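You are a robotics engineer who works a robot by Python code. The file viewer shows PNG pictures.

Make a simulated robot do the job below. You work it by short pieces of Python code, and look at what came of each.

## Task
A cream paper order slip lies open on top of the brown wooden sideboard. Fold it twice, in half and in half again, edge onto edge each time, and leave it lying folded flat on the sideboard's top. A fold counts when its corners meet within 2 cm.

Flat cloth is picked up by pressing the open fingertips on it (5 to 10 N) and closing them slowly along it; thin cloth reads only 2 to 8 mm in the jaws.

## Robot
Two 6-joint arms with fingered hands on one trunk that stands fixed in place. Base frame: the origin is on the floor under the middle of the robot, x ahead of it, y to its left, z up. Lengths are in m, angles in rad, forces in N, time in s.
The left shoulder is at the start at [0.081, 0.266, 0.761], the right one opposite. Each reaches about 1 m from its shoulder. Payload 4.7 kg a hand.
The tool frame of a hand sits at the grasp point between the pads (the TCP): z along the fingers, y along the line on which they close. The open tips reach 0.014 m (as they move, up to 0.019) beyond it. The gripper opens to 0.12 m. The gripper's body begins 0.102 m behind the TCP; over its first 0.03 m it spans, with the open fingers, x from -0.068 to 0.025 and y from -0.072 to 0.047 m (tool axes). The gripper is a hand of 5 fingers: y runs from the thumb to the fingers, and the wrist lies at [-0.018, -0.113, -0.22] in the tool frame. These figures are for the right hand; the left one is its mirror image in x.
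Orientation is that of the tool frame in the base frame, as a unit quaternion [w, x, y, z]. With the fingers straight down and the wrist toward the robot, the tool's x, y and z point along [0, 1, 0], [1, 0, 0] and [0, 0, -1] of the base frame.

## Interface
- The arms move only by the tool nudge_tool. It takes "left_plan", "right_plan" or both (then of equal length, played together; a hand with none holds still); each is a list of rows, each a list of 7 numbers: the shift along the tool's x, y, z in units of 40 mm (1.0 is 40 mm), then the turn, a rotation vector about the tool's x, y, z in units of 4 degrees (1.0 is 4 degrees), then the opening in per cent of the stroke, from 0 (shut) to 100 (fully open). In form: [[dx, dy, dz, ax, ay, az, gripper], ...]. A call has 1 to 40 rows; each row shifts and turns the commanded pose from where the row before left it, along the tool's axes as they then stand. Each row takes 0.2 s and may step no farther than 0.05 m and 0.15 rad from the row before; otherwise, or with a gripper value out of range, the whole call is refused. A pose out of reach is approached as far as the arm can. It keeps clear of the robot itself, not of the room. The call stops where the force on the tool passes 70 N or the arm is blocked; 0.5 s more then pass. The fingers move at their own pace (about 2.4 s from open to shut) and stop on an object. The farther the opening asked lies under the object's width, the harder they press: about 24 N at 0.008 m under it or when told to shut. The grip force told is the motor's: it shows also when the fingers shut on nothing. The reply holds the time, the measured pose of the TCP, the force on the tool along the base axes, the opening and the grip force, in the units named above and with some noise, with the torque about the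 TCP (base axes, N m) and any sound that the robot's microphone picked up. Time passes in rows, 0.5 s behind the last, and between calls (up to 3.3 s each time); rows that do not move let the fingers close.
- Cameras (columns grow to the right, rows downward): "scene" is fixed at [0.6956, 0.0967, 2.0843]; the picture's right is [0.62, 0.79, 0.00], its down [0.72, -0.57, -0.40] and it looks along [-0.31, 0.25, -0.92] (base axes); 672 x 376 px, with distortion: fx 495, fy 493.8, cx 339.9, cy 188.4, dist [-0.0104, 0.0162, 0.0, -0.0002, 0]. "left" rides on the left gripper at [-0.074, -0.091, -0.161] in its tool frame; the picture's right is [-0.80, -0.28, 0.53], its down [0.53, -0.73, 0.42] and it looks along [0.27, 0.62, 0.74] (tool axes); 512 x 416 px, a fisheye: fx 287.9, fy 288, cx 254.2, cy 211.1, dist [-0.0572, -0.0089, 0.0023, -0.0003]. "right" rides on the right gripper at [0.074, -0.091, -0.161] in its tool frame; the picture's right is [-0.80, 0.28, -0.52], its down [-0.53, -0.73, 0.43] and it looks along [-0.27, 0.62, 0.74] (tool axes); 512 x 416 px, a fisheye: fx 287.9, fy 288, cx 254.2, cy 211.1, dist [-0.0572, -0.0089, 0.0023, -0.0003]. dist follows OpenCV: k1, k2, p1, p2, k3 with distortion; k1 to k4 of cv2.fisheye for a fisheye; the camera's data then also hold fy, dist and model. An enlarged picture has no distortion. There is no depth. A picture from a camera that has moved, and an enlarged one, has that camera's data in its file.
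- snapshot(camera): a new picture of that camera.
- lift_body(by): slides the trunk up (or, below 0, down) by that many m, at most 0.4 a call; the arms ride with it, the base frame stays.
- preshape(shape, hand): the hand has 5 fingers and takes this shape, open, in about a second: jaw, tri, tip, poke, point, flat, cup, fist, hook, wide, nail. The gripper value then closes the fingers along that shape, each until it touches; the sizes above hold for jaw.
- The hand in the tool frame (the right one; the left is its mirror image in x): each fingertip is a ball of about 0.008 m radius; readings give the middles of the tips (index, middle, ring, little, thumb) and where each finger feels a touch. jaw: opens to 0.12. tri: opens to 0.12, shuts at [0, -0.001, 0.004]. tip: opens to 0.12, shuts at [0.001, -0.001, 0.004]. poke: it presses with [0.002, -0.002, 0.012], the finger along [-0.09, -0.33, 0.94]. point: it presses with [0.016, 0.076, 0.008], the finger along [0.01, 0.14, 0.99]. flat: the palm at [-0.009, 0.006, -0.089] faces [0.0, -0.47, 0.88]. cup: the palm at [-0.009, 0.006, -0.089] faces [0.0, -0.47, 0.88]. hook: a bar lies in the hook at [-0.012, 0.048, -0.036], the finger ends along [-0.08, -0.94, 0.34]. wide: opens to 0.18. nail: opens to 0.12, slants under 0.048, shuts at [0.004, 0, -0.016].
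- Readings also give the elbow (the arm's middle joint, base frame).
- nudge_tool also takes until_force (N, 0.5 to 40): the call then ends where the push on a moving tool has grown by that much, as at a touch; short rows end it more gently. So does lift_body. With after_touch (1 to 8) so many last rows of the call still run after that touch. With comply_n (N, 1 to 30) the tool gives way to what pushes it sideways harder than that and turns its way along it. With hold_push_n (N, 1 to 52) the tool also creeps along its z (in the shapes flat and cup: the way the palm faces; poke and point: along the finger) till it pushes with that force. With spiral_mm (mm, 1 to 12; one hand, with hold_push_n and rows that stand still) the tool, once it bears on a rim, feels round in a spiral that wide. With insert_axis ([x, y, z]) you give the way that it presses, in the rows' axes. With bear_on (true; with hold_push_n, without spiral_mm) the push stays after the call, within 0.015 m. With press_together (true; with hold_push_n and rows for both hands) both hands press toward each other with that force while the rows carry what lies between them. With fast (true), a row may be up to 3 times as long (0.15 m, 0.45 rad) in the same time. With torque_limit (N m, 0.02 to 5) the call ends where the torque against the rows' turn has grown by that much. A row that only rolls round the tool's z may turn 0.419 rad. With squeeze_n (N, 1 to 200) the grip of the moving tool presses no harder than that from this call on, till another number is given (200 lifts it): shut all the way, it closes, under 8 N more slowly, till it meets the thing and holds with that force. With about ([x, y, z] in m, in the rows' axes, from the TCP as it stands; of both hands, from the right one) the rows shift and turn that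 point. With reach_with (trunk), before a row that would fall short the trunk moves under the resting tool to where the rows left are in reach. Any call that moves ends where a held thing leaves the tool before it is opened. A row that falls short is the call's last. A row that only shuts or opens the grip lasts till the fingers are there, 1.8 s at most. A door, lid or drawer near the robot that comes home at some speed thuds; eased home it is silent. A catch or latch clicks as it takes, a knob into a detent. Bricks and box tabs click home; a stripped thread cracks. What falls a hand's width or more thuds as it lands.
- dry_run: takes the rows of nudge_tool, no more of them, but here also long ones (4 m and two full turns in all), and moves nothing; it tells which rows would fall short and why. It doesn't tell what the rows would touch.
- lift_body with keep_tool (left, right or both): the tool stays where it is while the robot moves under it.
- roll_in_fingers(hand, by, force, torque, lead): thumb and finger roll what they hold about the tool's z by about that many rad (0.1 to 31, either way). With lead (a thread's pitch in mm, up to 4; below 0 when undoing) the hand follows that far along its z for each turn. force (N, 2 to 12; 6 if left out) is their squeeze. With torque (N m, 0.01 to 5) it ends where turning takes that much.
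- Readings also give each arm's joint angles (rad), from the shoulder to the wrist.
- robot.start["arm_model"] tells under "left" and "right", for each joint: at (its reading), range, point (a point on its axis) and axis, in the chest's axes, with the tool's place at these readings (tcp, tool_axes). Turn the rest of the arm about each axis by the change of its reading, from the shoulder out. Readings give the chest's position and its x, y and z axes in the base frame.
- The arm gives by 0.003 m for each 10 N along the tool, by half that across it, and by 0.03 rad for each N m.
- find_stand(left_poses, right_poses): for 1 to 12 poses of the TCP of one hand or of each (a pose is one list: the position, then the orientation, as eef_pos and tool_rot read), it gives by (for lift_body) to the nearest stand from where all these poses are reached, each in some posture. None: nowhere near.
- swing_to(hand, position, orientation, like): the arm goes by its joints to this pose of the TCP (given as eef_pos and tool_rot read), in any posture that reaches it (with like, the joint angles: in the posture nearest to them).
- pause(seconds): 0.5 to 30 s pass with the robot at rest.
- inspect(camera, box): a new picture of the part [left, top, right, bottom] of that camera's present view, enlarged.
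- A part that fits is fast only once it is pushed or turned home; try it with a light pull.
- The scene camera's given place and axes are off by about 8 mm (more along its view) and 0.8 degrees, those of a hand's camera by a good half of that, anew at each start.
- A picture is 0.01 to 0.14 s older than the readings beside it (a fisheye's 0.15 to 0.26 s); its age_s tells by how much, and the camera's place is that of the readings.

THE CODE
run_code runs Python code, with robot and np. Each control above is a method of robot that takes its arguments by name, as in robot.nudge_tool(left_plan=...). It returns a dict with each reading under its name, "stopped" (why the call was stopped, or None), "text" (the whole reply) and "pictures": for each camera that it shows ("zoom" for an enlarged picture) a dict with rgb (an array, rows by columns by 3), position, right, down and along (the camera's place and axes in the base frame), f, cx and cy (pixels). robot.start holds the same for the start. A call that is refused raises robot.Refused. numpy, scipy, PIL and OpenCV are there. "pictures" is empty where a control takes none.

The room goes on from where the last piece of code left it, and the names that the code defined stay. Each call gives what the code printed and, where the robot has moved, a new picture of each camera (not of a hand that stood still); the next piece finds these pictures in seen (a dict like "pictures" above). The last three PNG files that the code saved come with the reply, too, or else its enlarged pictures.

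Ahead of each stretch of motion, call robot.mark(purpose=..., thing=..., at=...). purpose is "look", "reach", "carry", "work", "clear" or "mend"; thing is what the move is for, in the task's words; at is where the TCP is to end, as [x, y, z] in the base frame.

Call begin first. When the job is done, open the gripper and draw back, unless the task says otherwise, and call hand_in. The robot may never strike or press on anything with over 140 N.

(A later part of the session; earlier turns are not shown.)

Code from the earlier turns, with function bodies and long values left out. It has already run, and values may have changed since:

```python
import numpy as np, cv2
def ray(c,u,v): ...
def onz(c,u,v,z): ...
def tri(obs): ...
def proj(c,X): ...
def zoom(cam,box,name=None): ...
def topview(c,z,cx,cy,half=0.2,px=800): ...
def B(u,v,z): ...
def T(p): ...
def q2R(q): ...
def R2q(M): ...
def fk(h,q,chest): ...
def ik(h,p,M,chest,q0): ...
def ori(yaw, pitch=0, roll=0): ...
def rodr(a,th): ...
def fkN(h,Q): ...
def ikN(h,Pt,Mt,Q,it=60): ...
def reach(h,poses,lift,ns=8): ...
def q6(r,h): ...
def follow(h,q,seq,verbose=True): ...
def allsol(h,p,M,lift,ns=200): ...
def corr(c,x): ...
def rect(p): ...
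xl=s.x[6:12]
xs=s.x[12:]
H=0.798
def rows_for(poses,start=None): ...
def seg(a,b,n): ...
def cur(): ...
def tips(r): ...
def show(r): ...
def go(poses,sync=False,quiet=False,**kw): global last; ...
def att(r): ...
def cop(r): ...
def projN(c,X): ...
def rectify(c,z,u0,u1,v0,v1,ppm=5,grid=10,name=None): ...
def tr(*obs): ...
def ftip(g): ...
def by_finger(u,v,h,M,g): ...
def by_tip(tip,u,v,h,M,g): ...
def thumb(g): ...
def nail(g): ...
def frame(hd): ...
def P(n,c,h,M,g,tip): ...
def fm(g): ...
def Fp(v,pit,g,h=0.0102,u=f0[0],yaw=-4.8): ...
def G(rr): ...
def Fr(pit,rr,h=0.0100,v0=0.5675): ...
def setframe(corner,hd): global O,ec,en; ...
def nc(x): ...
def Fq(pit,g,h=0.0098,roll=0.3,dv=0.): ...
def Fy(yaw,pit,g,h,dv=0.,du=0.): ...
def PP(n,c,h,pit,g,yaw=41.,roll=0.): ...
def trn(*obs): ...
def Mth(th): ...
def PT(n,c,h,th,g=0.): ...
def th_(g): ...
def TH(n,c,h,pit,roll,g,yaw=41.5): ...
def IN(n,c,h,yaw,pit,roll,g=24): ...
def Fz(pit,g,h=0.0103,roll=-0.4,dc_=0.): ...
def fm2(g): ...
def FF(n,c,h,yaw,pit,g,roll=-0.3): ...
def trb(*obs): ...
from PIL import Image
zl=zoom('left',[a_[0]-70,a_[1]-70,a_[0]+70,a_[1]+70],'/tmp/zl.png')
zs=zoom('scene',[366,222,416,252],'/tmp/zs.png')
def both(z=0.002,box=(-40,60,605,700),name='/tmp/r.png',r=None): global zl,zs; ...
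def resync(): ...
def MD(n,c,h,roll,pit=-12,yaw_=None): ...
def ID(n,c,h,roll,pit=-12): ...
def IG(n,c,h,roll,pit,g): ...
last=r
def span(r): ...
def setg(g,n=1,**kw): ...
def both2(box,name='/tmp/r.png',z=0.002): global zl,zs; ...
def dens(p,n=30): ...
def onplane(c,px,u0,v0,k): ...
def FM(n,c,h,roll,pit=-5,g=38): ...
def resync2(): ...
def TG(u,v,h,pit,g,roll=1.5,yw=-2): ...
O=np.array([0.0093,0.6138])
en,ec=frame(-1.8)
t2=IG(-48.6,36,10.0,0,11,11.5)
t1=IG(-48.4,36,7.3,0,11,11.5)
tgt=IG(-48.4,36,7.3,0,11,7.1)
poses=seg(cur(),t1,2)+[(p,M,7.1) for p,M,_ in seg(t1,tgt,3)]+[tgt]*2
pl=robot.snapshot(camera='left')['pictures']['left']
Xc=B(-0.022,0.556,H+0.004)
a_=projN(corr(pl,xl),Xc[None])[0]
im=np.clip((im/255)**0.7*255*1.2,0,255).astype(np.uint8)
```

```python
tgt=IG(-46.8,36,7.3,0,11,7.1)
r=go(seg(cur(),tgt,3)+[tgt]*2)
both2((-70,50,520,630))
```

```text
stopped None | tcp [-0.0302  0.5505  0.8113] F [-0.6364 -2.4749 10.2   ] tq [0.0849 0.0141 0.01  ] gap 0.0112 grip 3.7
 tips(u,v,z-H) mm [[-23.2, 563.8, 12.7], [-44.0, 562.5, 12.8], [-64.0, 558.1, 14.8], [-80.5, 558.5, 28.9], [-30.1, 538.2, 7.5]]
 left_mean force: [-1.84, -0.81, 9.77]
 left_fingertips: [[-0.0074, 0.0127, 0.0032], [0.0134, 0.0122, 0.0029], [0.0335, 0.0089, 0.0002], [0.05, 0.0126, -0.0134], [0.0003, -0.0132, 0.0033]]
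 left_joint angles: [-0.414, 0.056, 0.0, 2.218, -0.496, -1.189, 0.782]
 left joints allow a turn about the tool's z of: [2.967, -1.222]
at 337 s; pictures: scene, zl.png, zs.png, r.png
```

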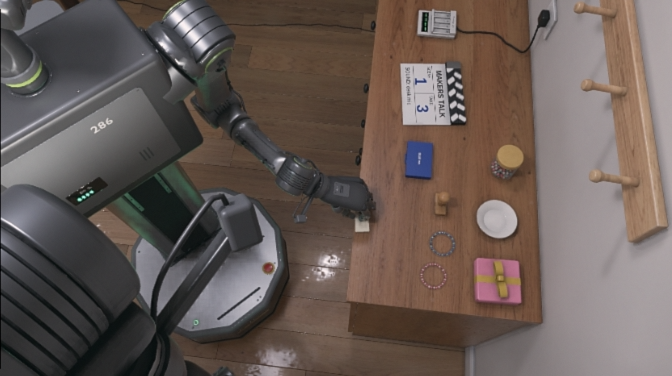

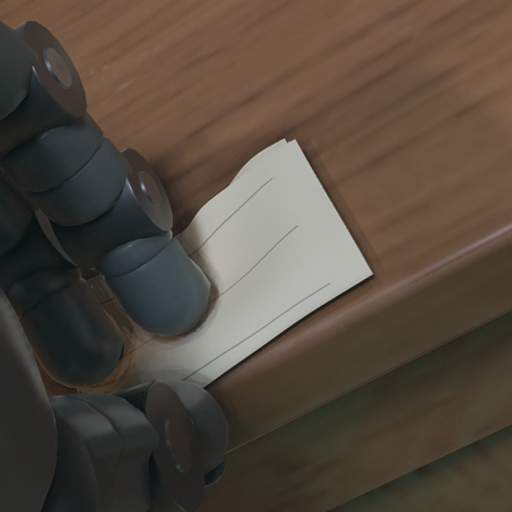

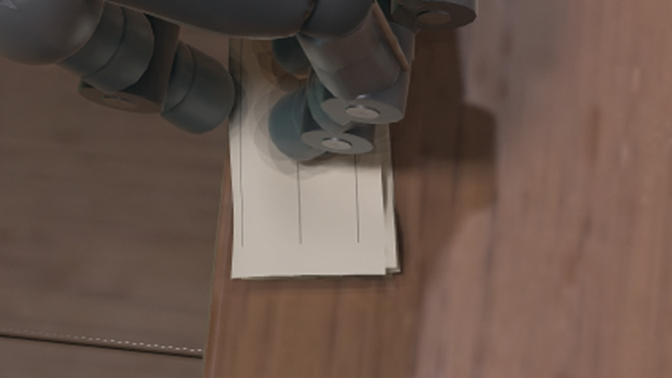

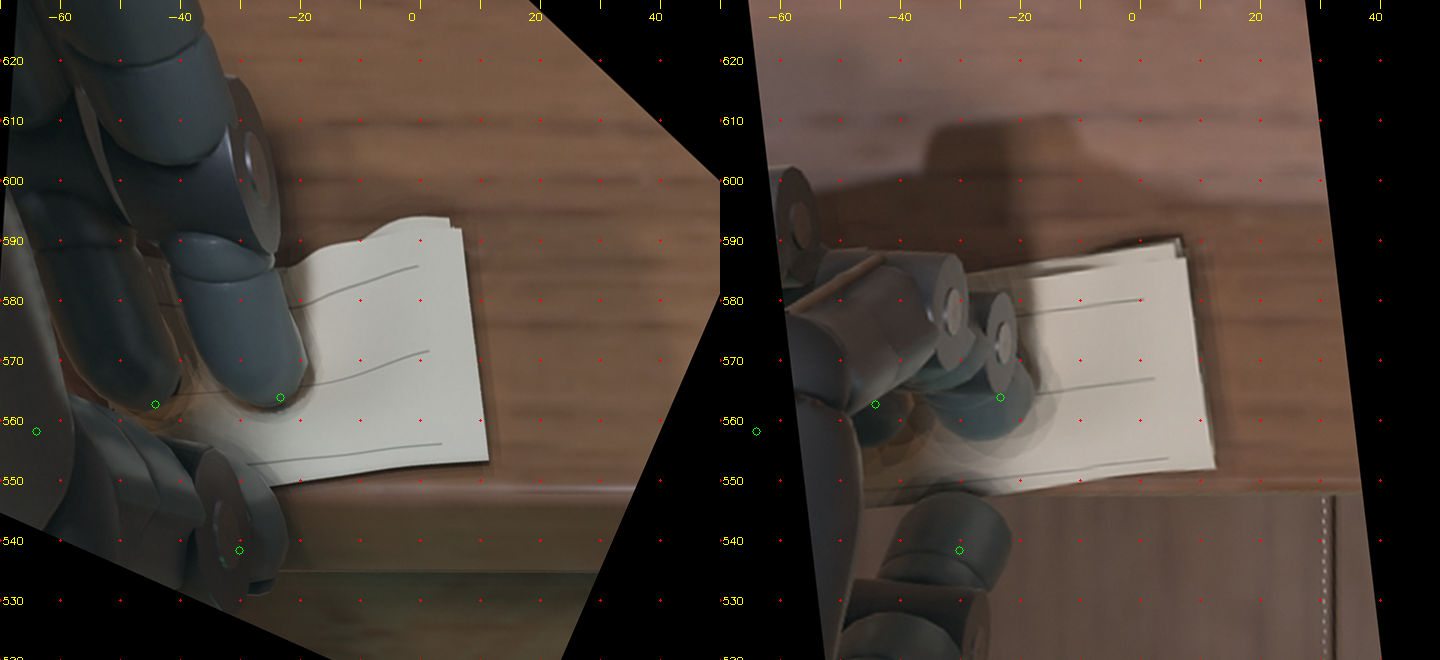

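```python
t1=IG(-47.6,36,10.0,0,11,12); t2=IG(-47.6,38,32,0,11,12); t3=IG(-50,62,52,0,11,12)
robot.mark(purpose='clear',thing='order slip',at=[float(x) for x in t3[0]])
poses=[(p,M,12.0) for p,M,_ in seg(cur(),t1,2)]+seg(t1,t2,5)+seg(t2,t3,3)+[t3]*2
r=go(poses,squeeze_n=200)
both2((-70,50,520,630))
```

```text
stopped None | tcp [-0.0552  0.545   0.8511] F [-0.5657 -0.1414  0.4   ] tq [-0.0141 -0.0141  0.02  ] gap 0.0166 grip 0.0
 tips(u,v,z-H) mm [[-48.2, 560.9, 52.2], [-69.2, 561.2, 51.2], [-88.7, 559.8, 55.9], [-105.6, 559.2, 69.3], [-54.6, 529.1, 47.6]]
 left_mean force: [-0.29, 0.09, 0.25]
 left_fingertips: [[-0.0075, 0.0152, 0.0039], [0.0135, 0.016, 0.005], [0.033, 0.0162, 0.0001], [0.0498, 0.0187, -0.0132], [-0.0001, -0.0166, 0.0024]]
 left_joint angles: [-0.449, 0.126, 0.0, 2.36, -0.429, -1.306, 0.77]
 left joints allow a turn about the tool's z of: [2.967, -1.047]
at 340 s; pictures: scene, left, zl.png, zs.png, r.png
```

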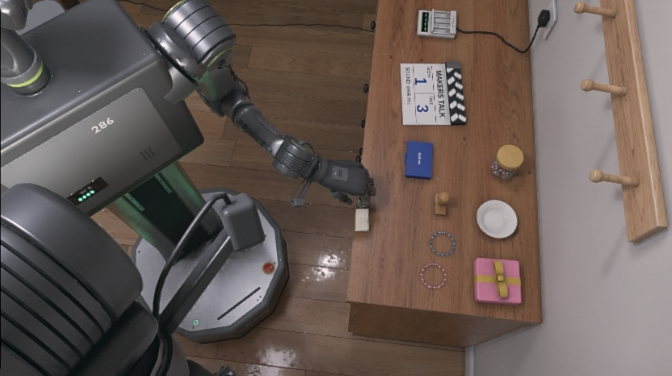

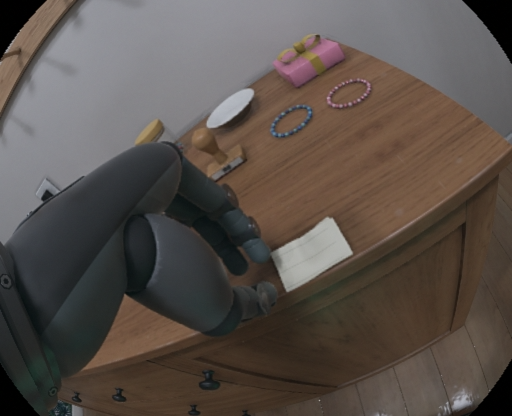

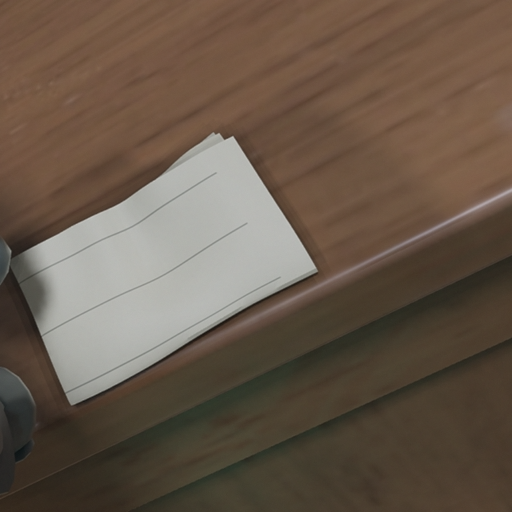

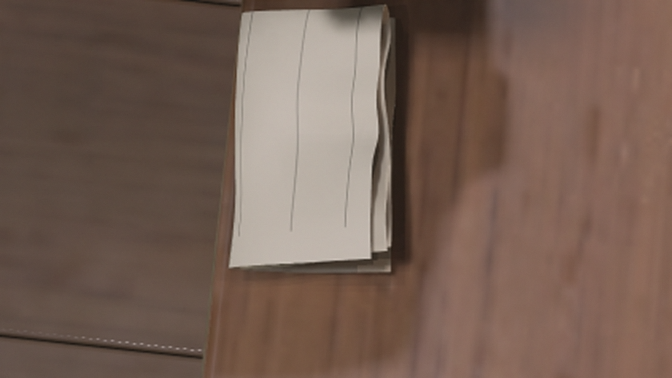

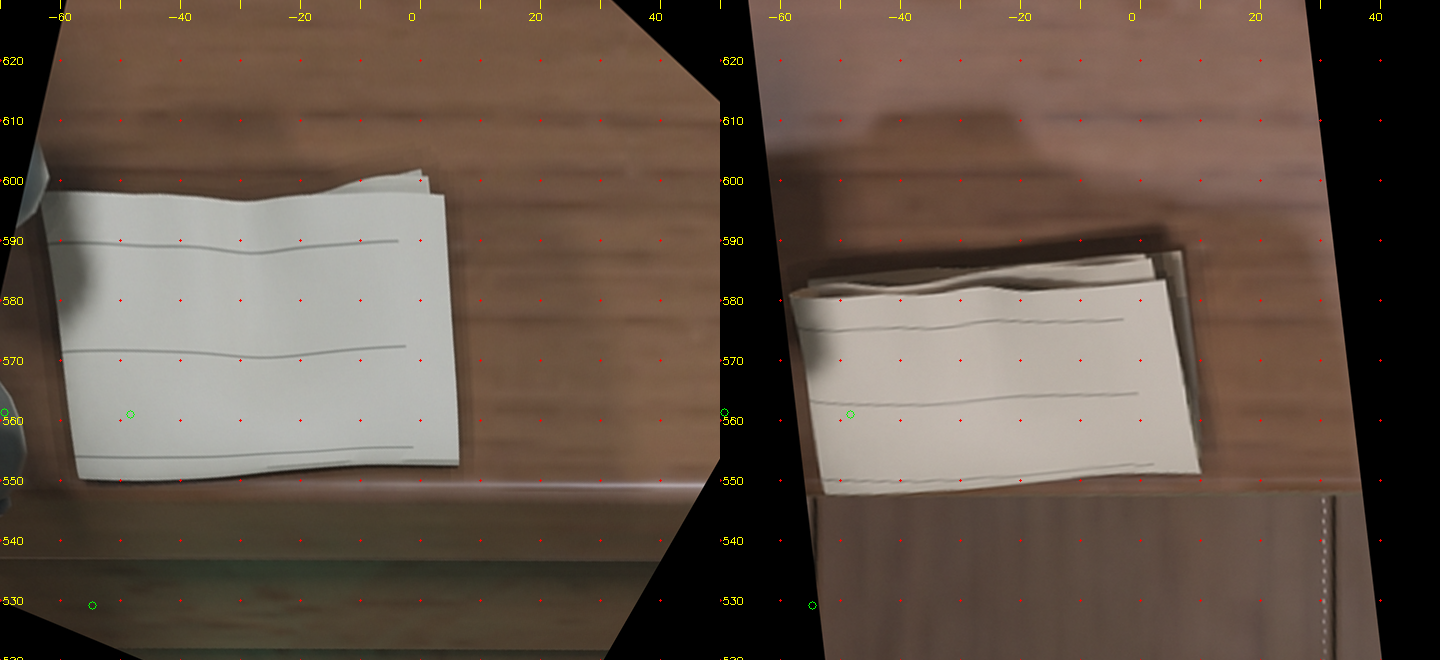

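```python
both2((-85,35,520,620))
cl,cs=corr(zl,xl),corr(zs,xs)
def up(name,out,box,k=3):
    im=np.array(Image.open(name)).astype(float)
    im=np.clip((im/255)**0.75*255*1.2,0,255).astype(np.uint8)
    x0,y0,x1,y1=box
    Image.fromarray(im[y0:y1,x0:x1]).resize(((x1-x0)*k,(y1-y0)*k),Image.BICUBIC).save(out)
up('/tmp/zl.png','/tmp/a.png',(0,80,400,420),3)
up('/tmp/zs.png','/tmp/b.png',(200,20,460,350),4)
Image.open('/tmp/r.png').save('/tmp/c.png')
```

```text
at 340 s; pictures: a.png, b.png, c.png
```

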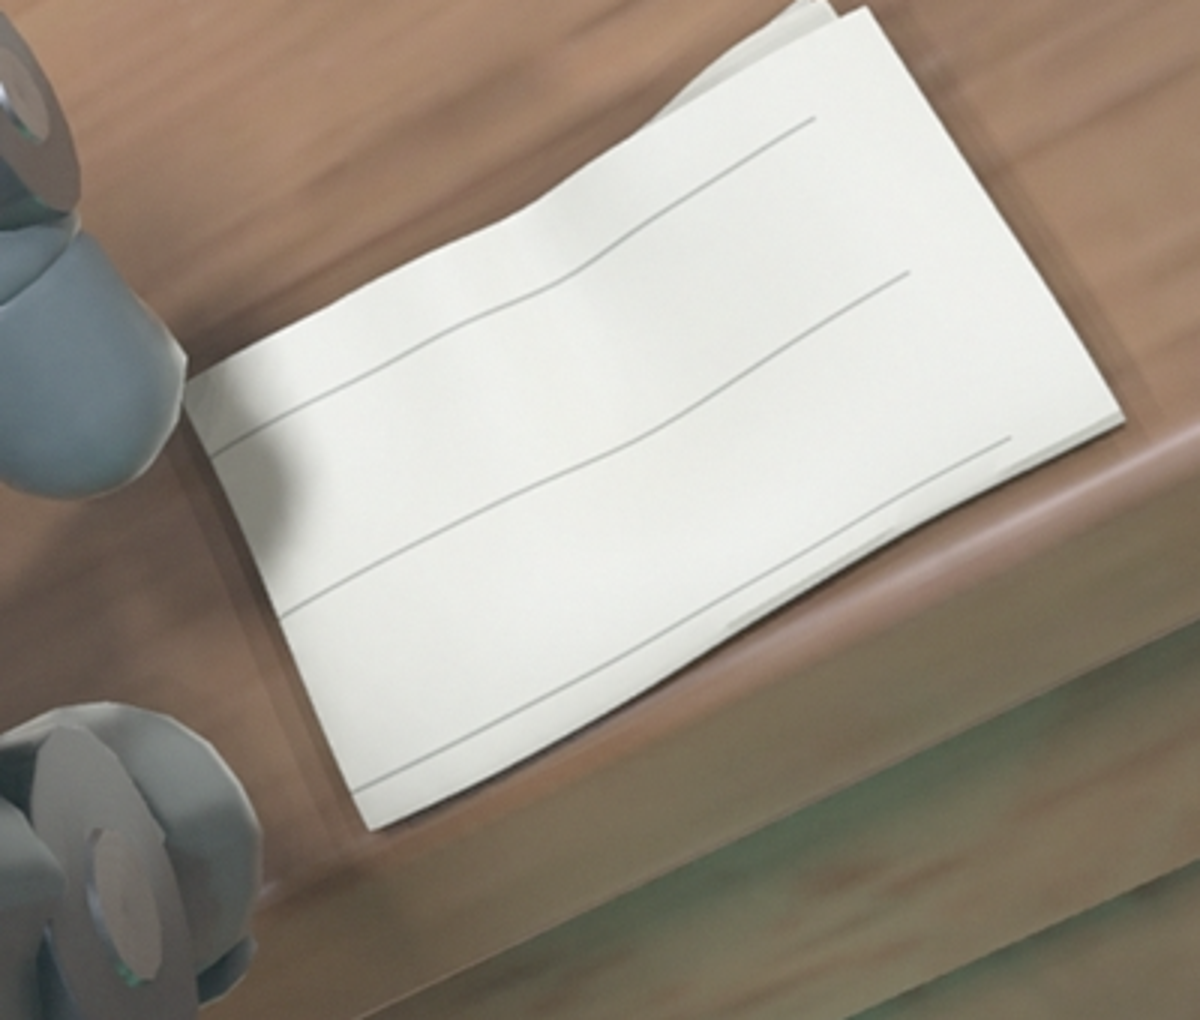

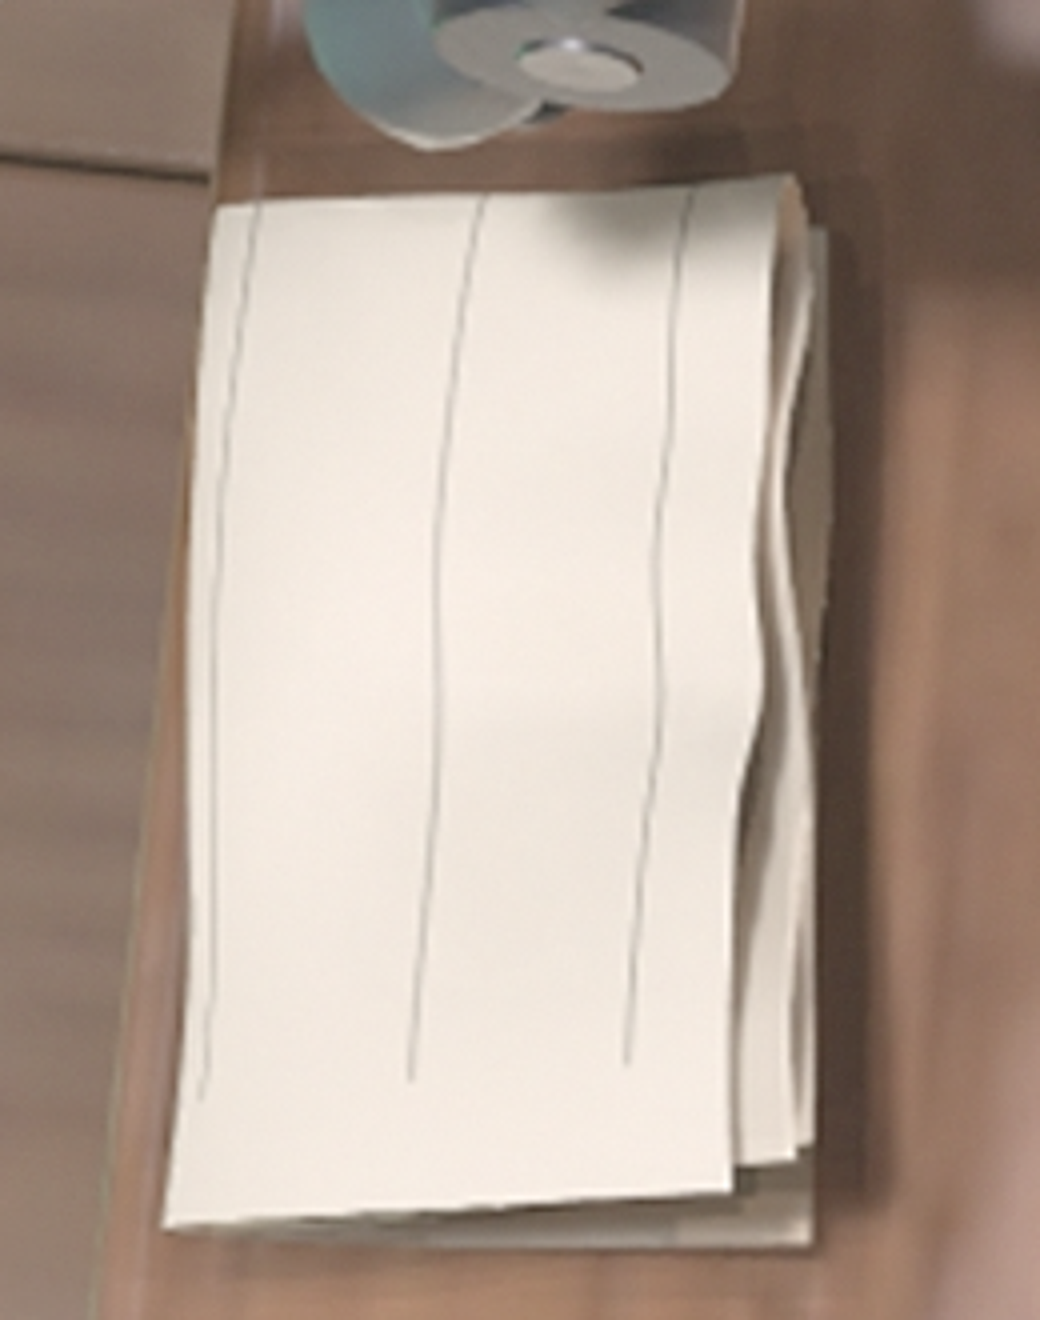

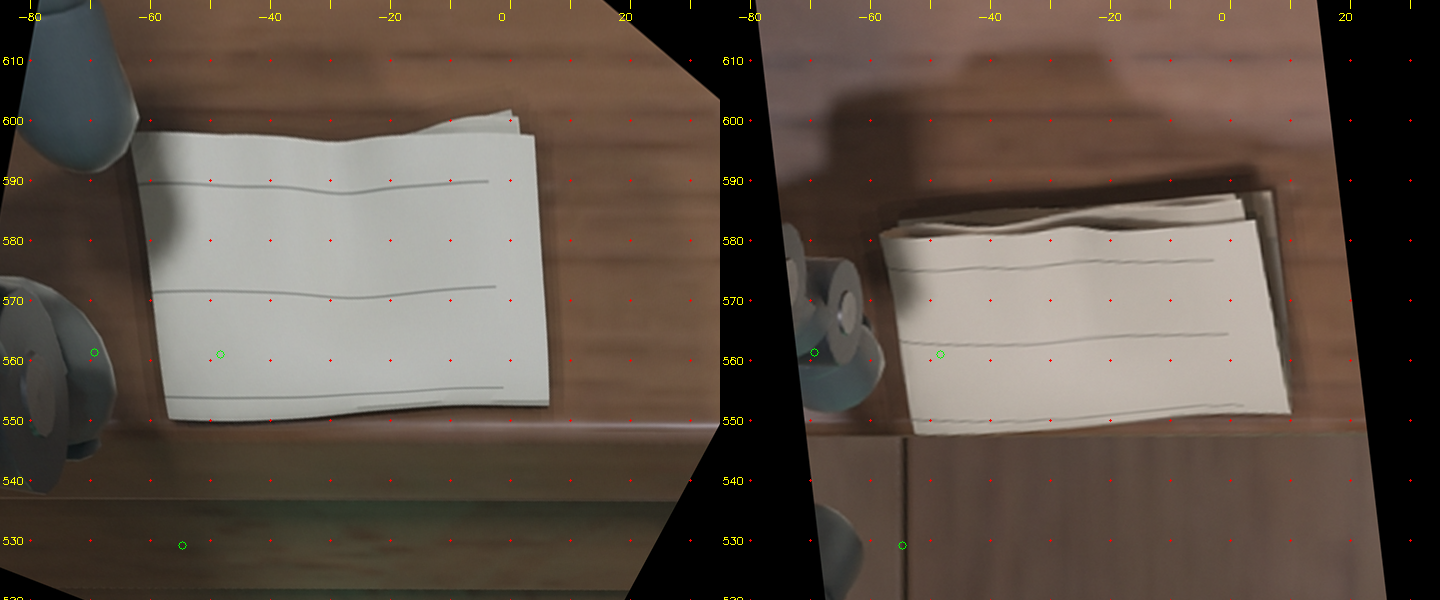

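```python
L=lambda x,y:(cl,x/3-0.33,y/3+80-0.33); S=lambda x,y:(cs,x/4+200-0.375,y/4+20-0.375)
P_={'TL':(L(184,382),S(793,177)),'TR':(L(866,7),S(733,1191)),'CL':(L(372,830),S(218,208)),'CR':(L(1126,420),S(164,1227)),'2R':(L(826,-2),S(797,1158)),
 'l3L':(L(213,456),S(693,190)),'l2L':(L(282,616),S(487,196)),'l1L':(L(352,792),S(261,204)),
 'l3R':(L(815,118),S(626,1063)),'l2R':(L(909,272),S(411,1080)),'l1R':(L(1010,437),S(200,1100))}
X={}
for k,v in P_.items():
    X[k]=trb(*v); print(k,X[k])
for nm,s,c in (('BL',S(828,228),'CL'),('BR',S(811,1245),'CR')):
    for z in (0,2,4,6):
        q=T(onz(*s,H+z/1000)) if False else None
```

```text
TL (array([-52.6, 580.7,  21.4]), np.float64(1.5))
TR (array([  7. , 583.8,  16.4]), np.float64(1.8))
CL (array([-53.3, 547.8,   5.4]), np.float64(1.9))
CR (array([  8.1, 551.9,   1.5]), np.float64(1.8))
2R (array([  4.5, 587.2,  15.7]), np.float64(1.7))
l3L (array([-52.6, 575.1,  18.6]), np.float64(1.9))
l2L (array([-53.1, 563.3,  12.4]), np.float64(1.8))
l1L (array([-53.2, 550.3,   7.1]), np.float64(2.0))
l3R (array([  0. , 577. ,  16.3]), np.float64(1.9))
l2R (array([  0.5, 565. ,  10.6]), np.float64(1.9))
l1R (array([  0.9, 553.1,   4.2]), np.float64(2.0))
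at 340 s; pictures: none, as the robot has not moved
```

```python
def NC(u,v):
    d=np.array([u,v])-np.array(O)*1000; return float(d@en),float(d@ec)
n0,c0=NC(-29.5,569.3); print(n0,c0)
t0=IG(n0-2.5,c0+4,38,0,15,14); t1=IG(n0-2,c0,26,0,15,14); t2=IG(n0,c0,12.5,0,15,14); t3=IG(n0,c0,9.5,0,15,14)
robot.mark(purpose='reach',thing='order slip',at=[float(x) for x in t3[0]])
poses=[(p,M,14.0) for p,M,_ in seg(cur(),t0,3)]+seg(t0,t1,2)+seg(t1,t2,5)+seg(t2,t3,2)+[t3]*2
r=go(poses,squeeze_n=1)
both2((-70,50,520,630))
```

```text
-43.259304484043795 40.1786333211671
stopped None | tcp [-0.0346  0.5517  0.8112] F [-1.6971 -1.1314  5.2   ] tq [0.0919 0.0495 0.    ] gap 0.0178 grip 0.0
 tips(u,v,z-H) mm [[-27.1, 568.5, 13.2], [-48.5, 568.5, 13.9], [-69.2, 566.2, 17.2], [-85.7, 565.6, 32.1], [-33.7, 535.9, 6.1]]
 left_mean force: [-0.79, -0.05, 4.83]
 left_fingertips: [[-0.0081, 0.016, 0.0044], [0.0133, 0.0169, 0.0038], [0.034, 0.0162, 0.0001], [0.0505, 0.02, -0.0143], [-0.0004, -0.0171, 0.0027]]
 left_joint angles: [-0.447, 0.019, 0.0, 2.199, -0.571, -1.082, 0.806]
 left joints allow a turn about the tool's z of: [2.967, -1.222]
at 343 s; pictures: scene, left, zl.png, zs.png, r.png
```

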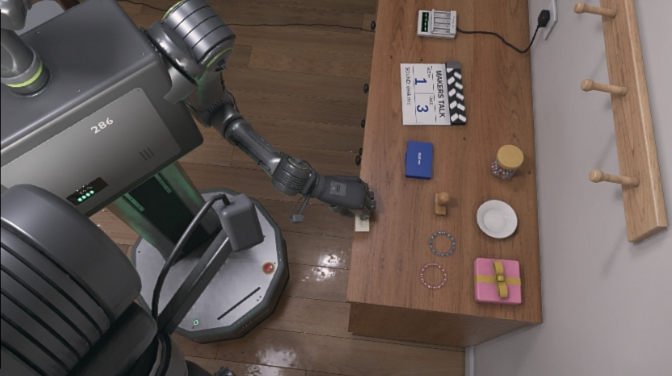

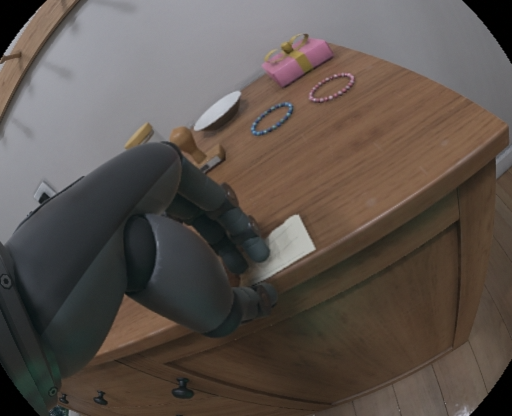

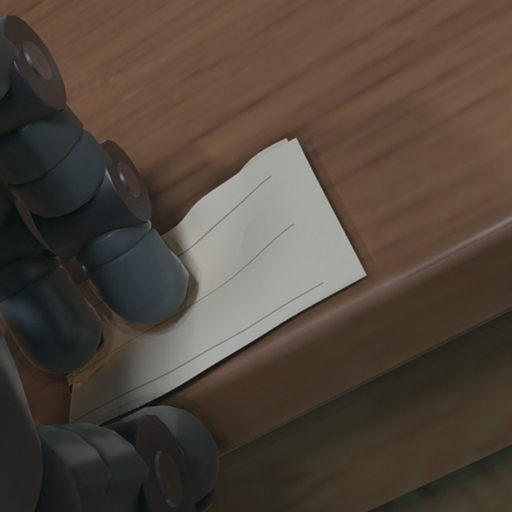

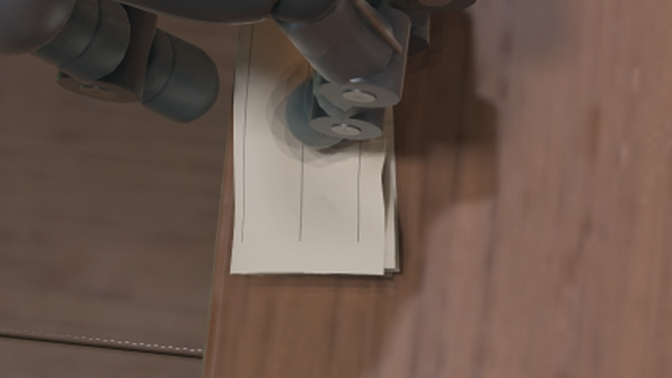

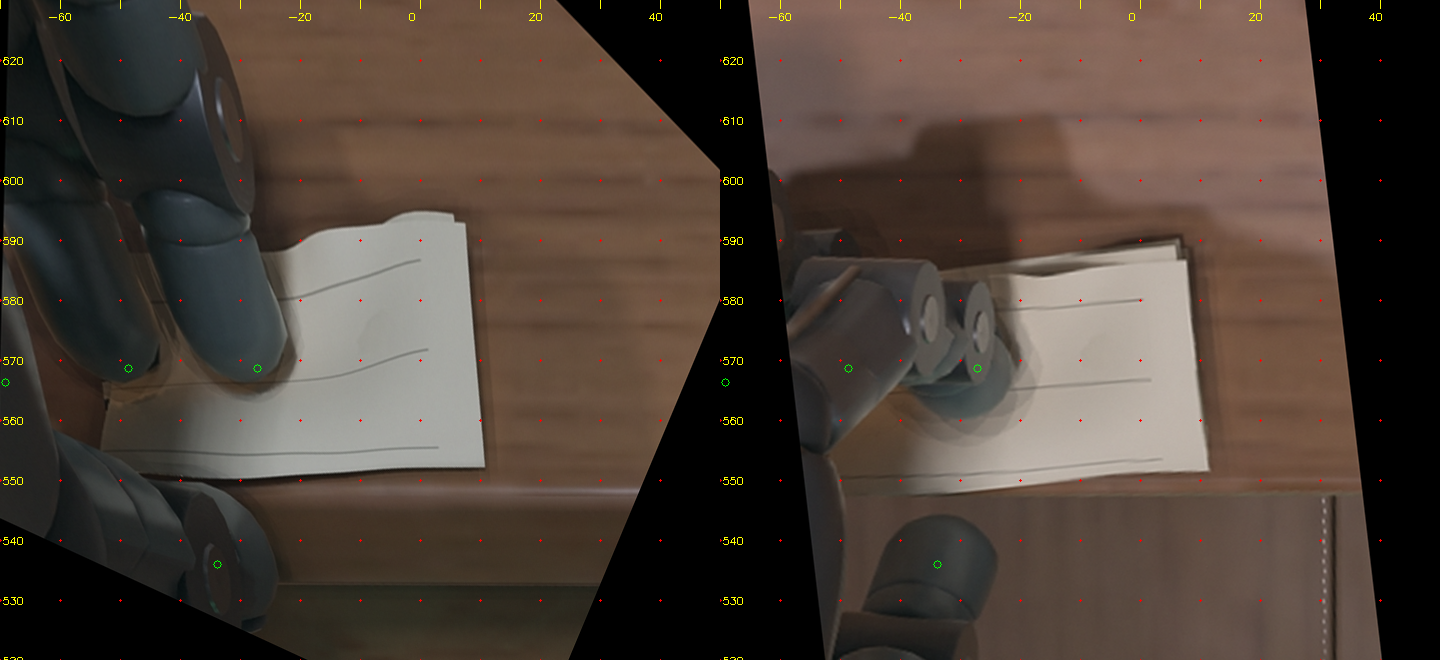

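```python
t1=IG(n0,c0,6.5,0,15,14); tgt=IG(n0,c0,6.5,0,15,11.2)
robot.mark(purpose='work',thing='order slip: tighten the second crease',at=[float(x) for x in tgt[0]])
poses=seg(cur(),t1,2)+[(p,M,11.2) for p,M,_ in seg(t1,tgt,2)]+[tgt]*2
r=go(poses,squeeze_n=7.5)
both2((-70,50,520,630))
```

```text
stopped None | tcp [-0.0344  0.5542  0.8092] F [-0.2121 -0.495  10.6   ] tq [ 0.1485  0.0354 -0.04  ] gap 0.0153 grip 0.1
 tips(u,v,z-H) mm [[-27.6, 569.9, 11.7], [-47.5, 569.4, 11.8], [-68.0, 566.9, 15.0], [-84.1, 565.8, 29.6], [-34.9, 539.9, 4.6]]
 left_mean force: [-0.2, -0.64, 10.33]
 left_fingertips: [[-0.0072, 0.015, 0.0037], [0.0127, 0.0152, 0.0036], [0.0332, 0.0142, -0.0001], [0.0493, 0.0176, -0.0144], [0.001, -0.0155, 0.0025]]
 left_joint angles: [-0.447, 0.024, 0.0, 2.196, -0.572, -1.077, 0.813]
 left joints allow a turn about the tool's z of: [2.967, -1.396]
at 344 s; pictures: scene, zl.png, zs.png, r.png
```

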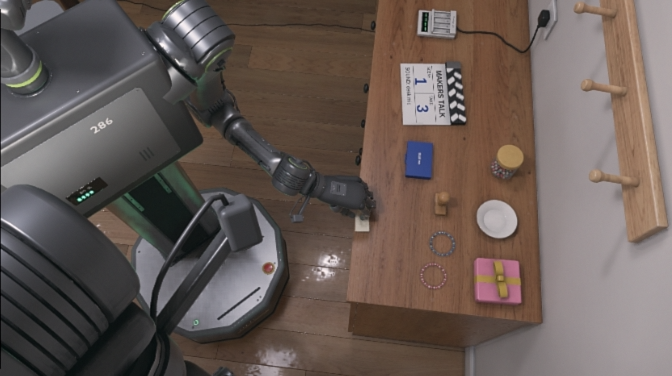

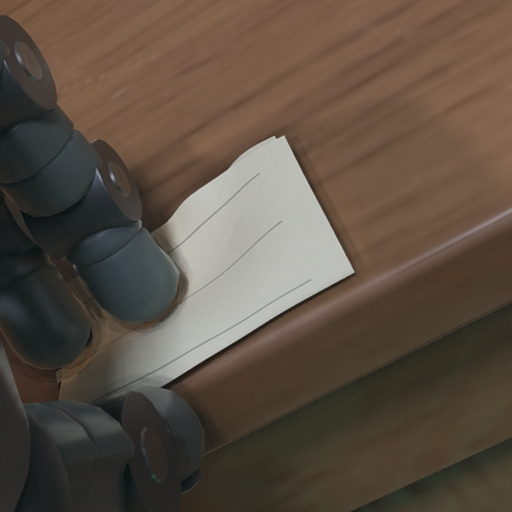

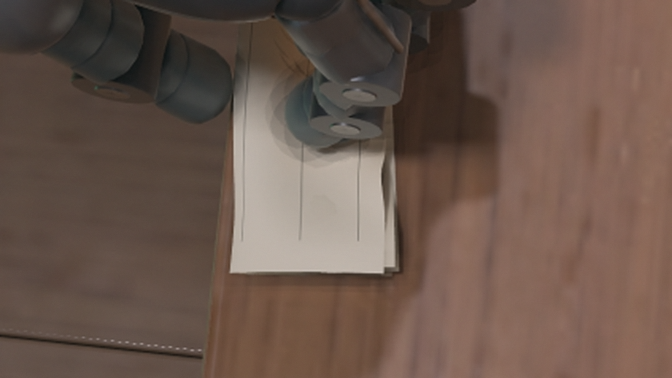

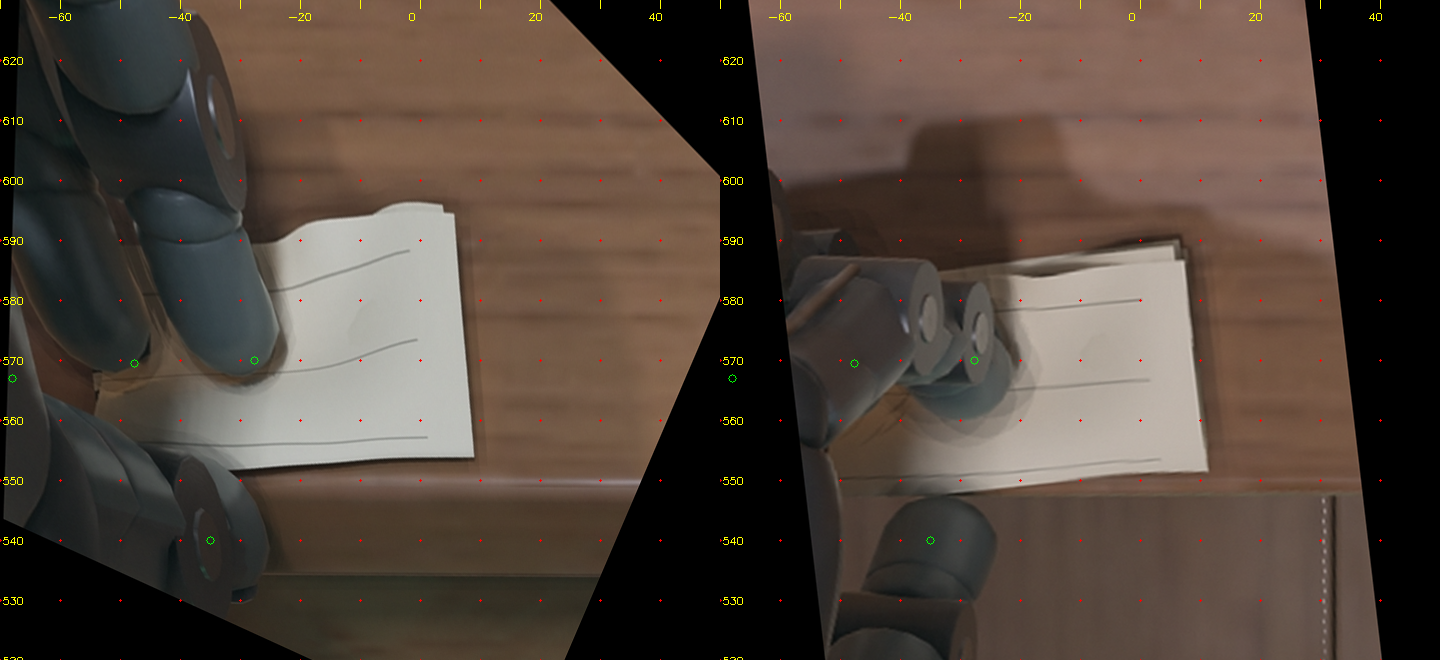

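```python
tgt=IG(n0-2.2,c0,6.5,0,13,7.9)
poses=[(p,M,7.9) for p,M,_ in seg(cur(),tgt,2)]+[tgt]*3
r=go(poses,squeeze_n=7.5)
both2((-70,50,520,630))
```

```text
stopped None | tcp [-0.0345  0.5534  0.8097] F [ 0.2121 -0.2121 10.1   ] tq [ 0.1414  0.0849 -0.01  ] gap 0.013 grip 4.8
 tips(u,v,z-H) mm [[-28.1, 568.0, 11.1], [-47.7, 568.6, 11.7], [-68.3, 562.2, 14.5], [-84.7, 560.2, 28.5], [-33.4, 541.7, 5.8]]
 left_mean force: [-1.02, -1.11, 10.34]
 left_fingertips: [[-0.0068, 0.0139, 0.0039], [0.0127, 0.0152, 0.0036], [0.0335, 0.0102, -0.0005], [0.0499, 0.012, -0.0145], [-0.0007, -0.0127, 0.003]]
 left_touch: [-, -, -, -, [-0.0006, -0.0081, 0.0096]]
 left_joint angles: [-0.431, 0.045, 0.0, 2.21, -0.529, -1.134, 0.794]
 left joints allow a turn about the tool's z of: [2.967, -1.222]
at 345 s; pictures: scene, zl.png, zs.png, r.png
```

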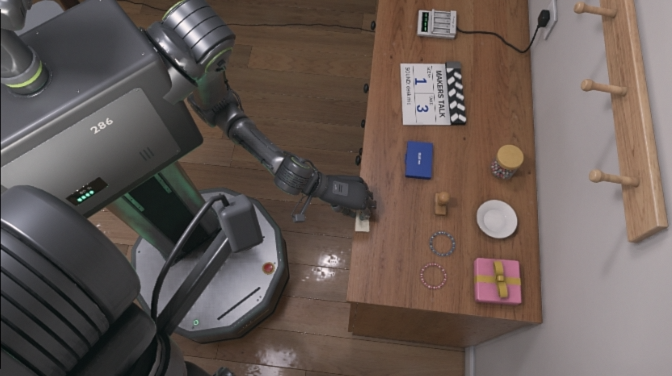

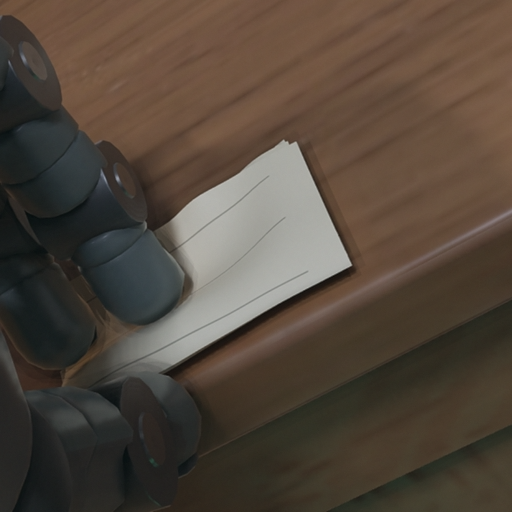

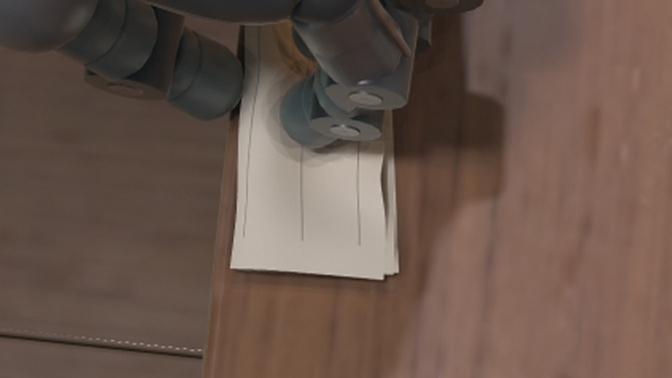

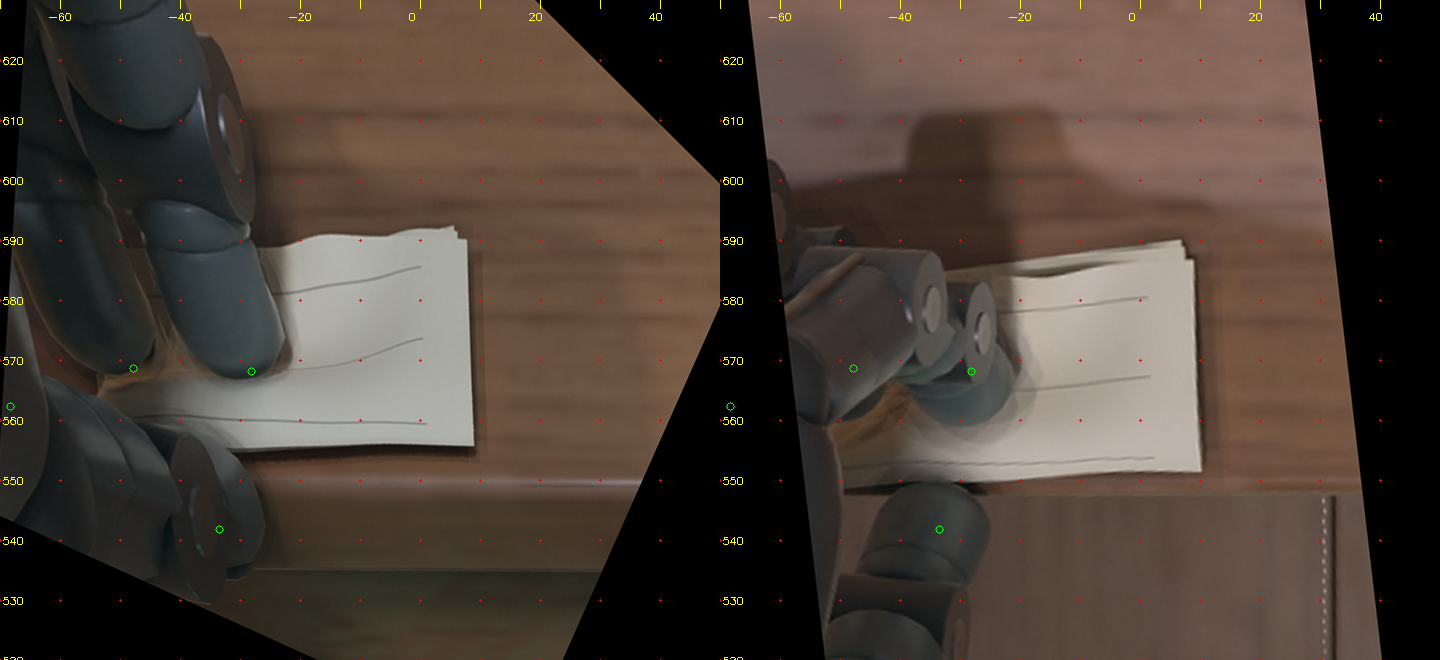

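```python
t1=IG(n0-1.0,c0,8.5,0,13,13); t2=IG(n0-1.5,c0+2,32,0,12,13); t3=IG(n0-3,c0+24,52,0,10,13)
robot.mark(purpose='clear',thing='order slip',at=[float(x) for x in t3[0]])
poses=[(p,M,13.0) for p,M,_ in seg(cur(),t1,2)]+seg(t1,t2,5)+seg(t2,t3,3)+[t3]*2
r=go(poses,squeeze_n=200)
both2((-85,35,520,620))
cl,cs=corr(zl,xl),corr(zs,xs)
up('/tmp/zl.png','/tmp/a.png',(0,60,400,420),3)
up('/tmp/zs.png','/tmp/b.png',(200,20,460,350),4)
Image.open('/tmp/r.png').save('/tmp/c.png')
```

```text
stopped None | tcp [-0.06    0.5489  0.8513] F [ 0.495   0.3536 -0.1   ] tq [-0.0071 -0.0071 -0.02  ] gap 0.0143 grip 0.0
 tips(u,v,z-H) mm [[-53.5, 566.2, 51.9], [-73.1, 564.9, 51.5], [-93.7, 564.9, 56.3], [-110.7, 562.7, 70.3], [-59.9, 532.1, 45.9]]
 left_mean force: [-0.09, -0.22, -0.3]
 left_fingertips: [[-0.007, 0.0166, 0.0044], [0.0127, 0.0159, 0.0046], [0.0332, 0.0173, -0.0001], [0.0502, 0.0182, -0.0143], [0.0005, -0.0178, 0.0043]]
 left_joint angles: [-0.44, 0.164, 0.0, 2.36, -0.393, -1.333, 0.791]
 left joints allow a turn about the tool's z of: [2.967, -1.047]
at 348 s; pictures: scene, left, a.png, b.png, c.png
```

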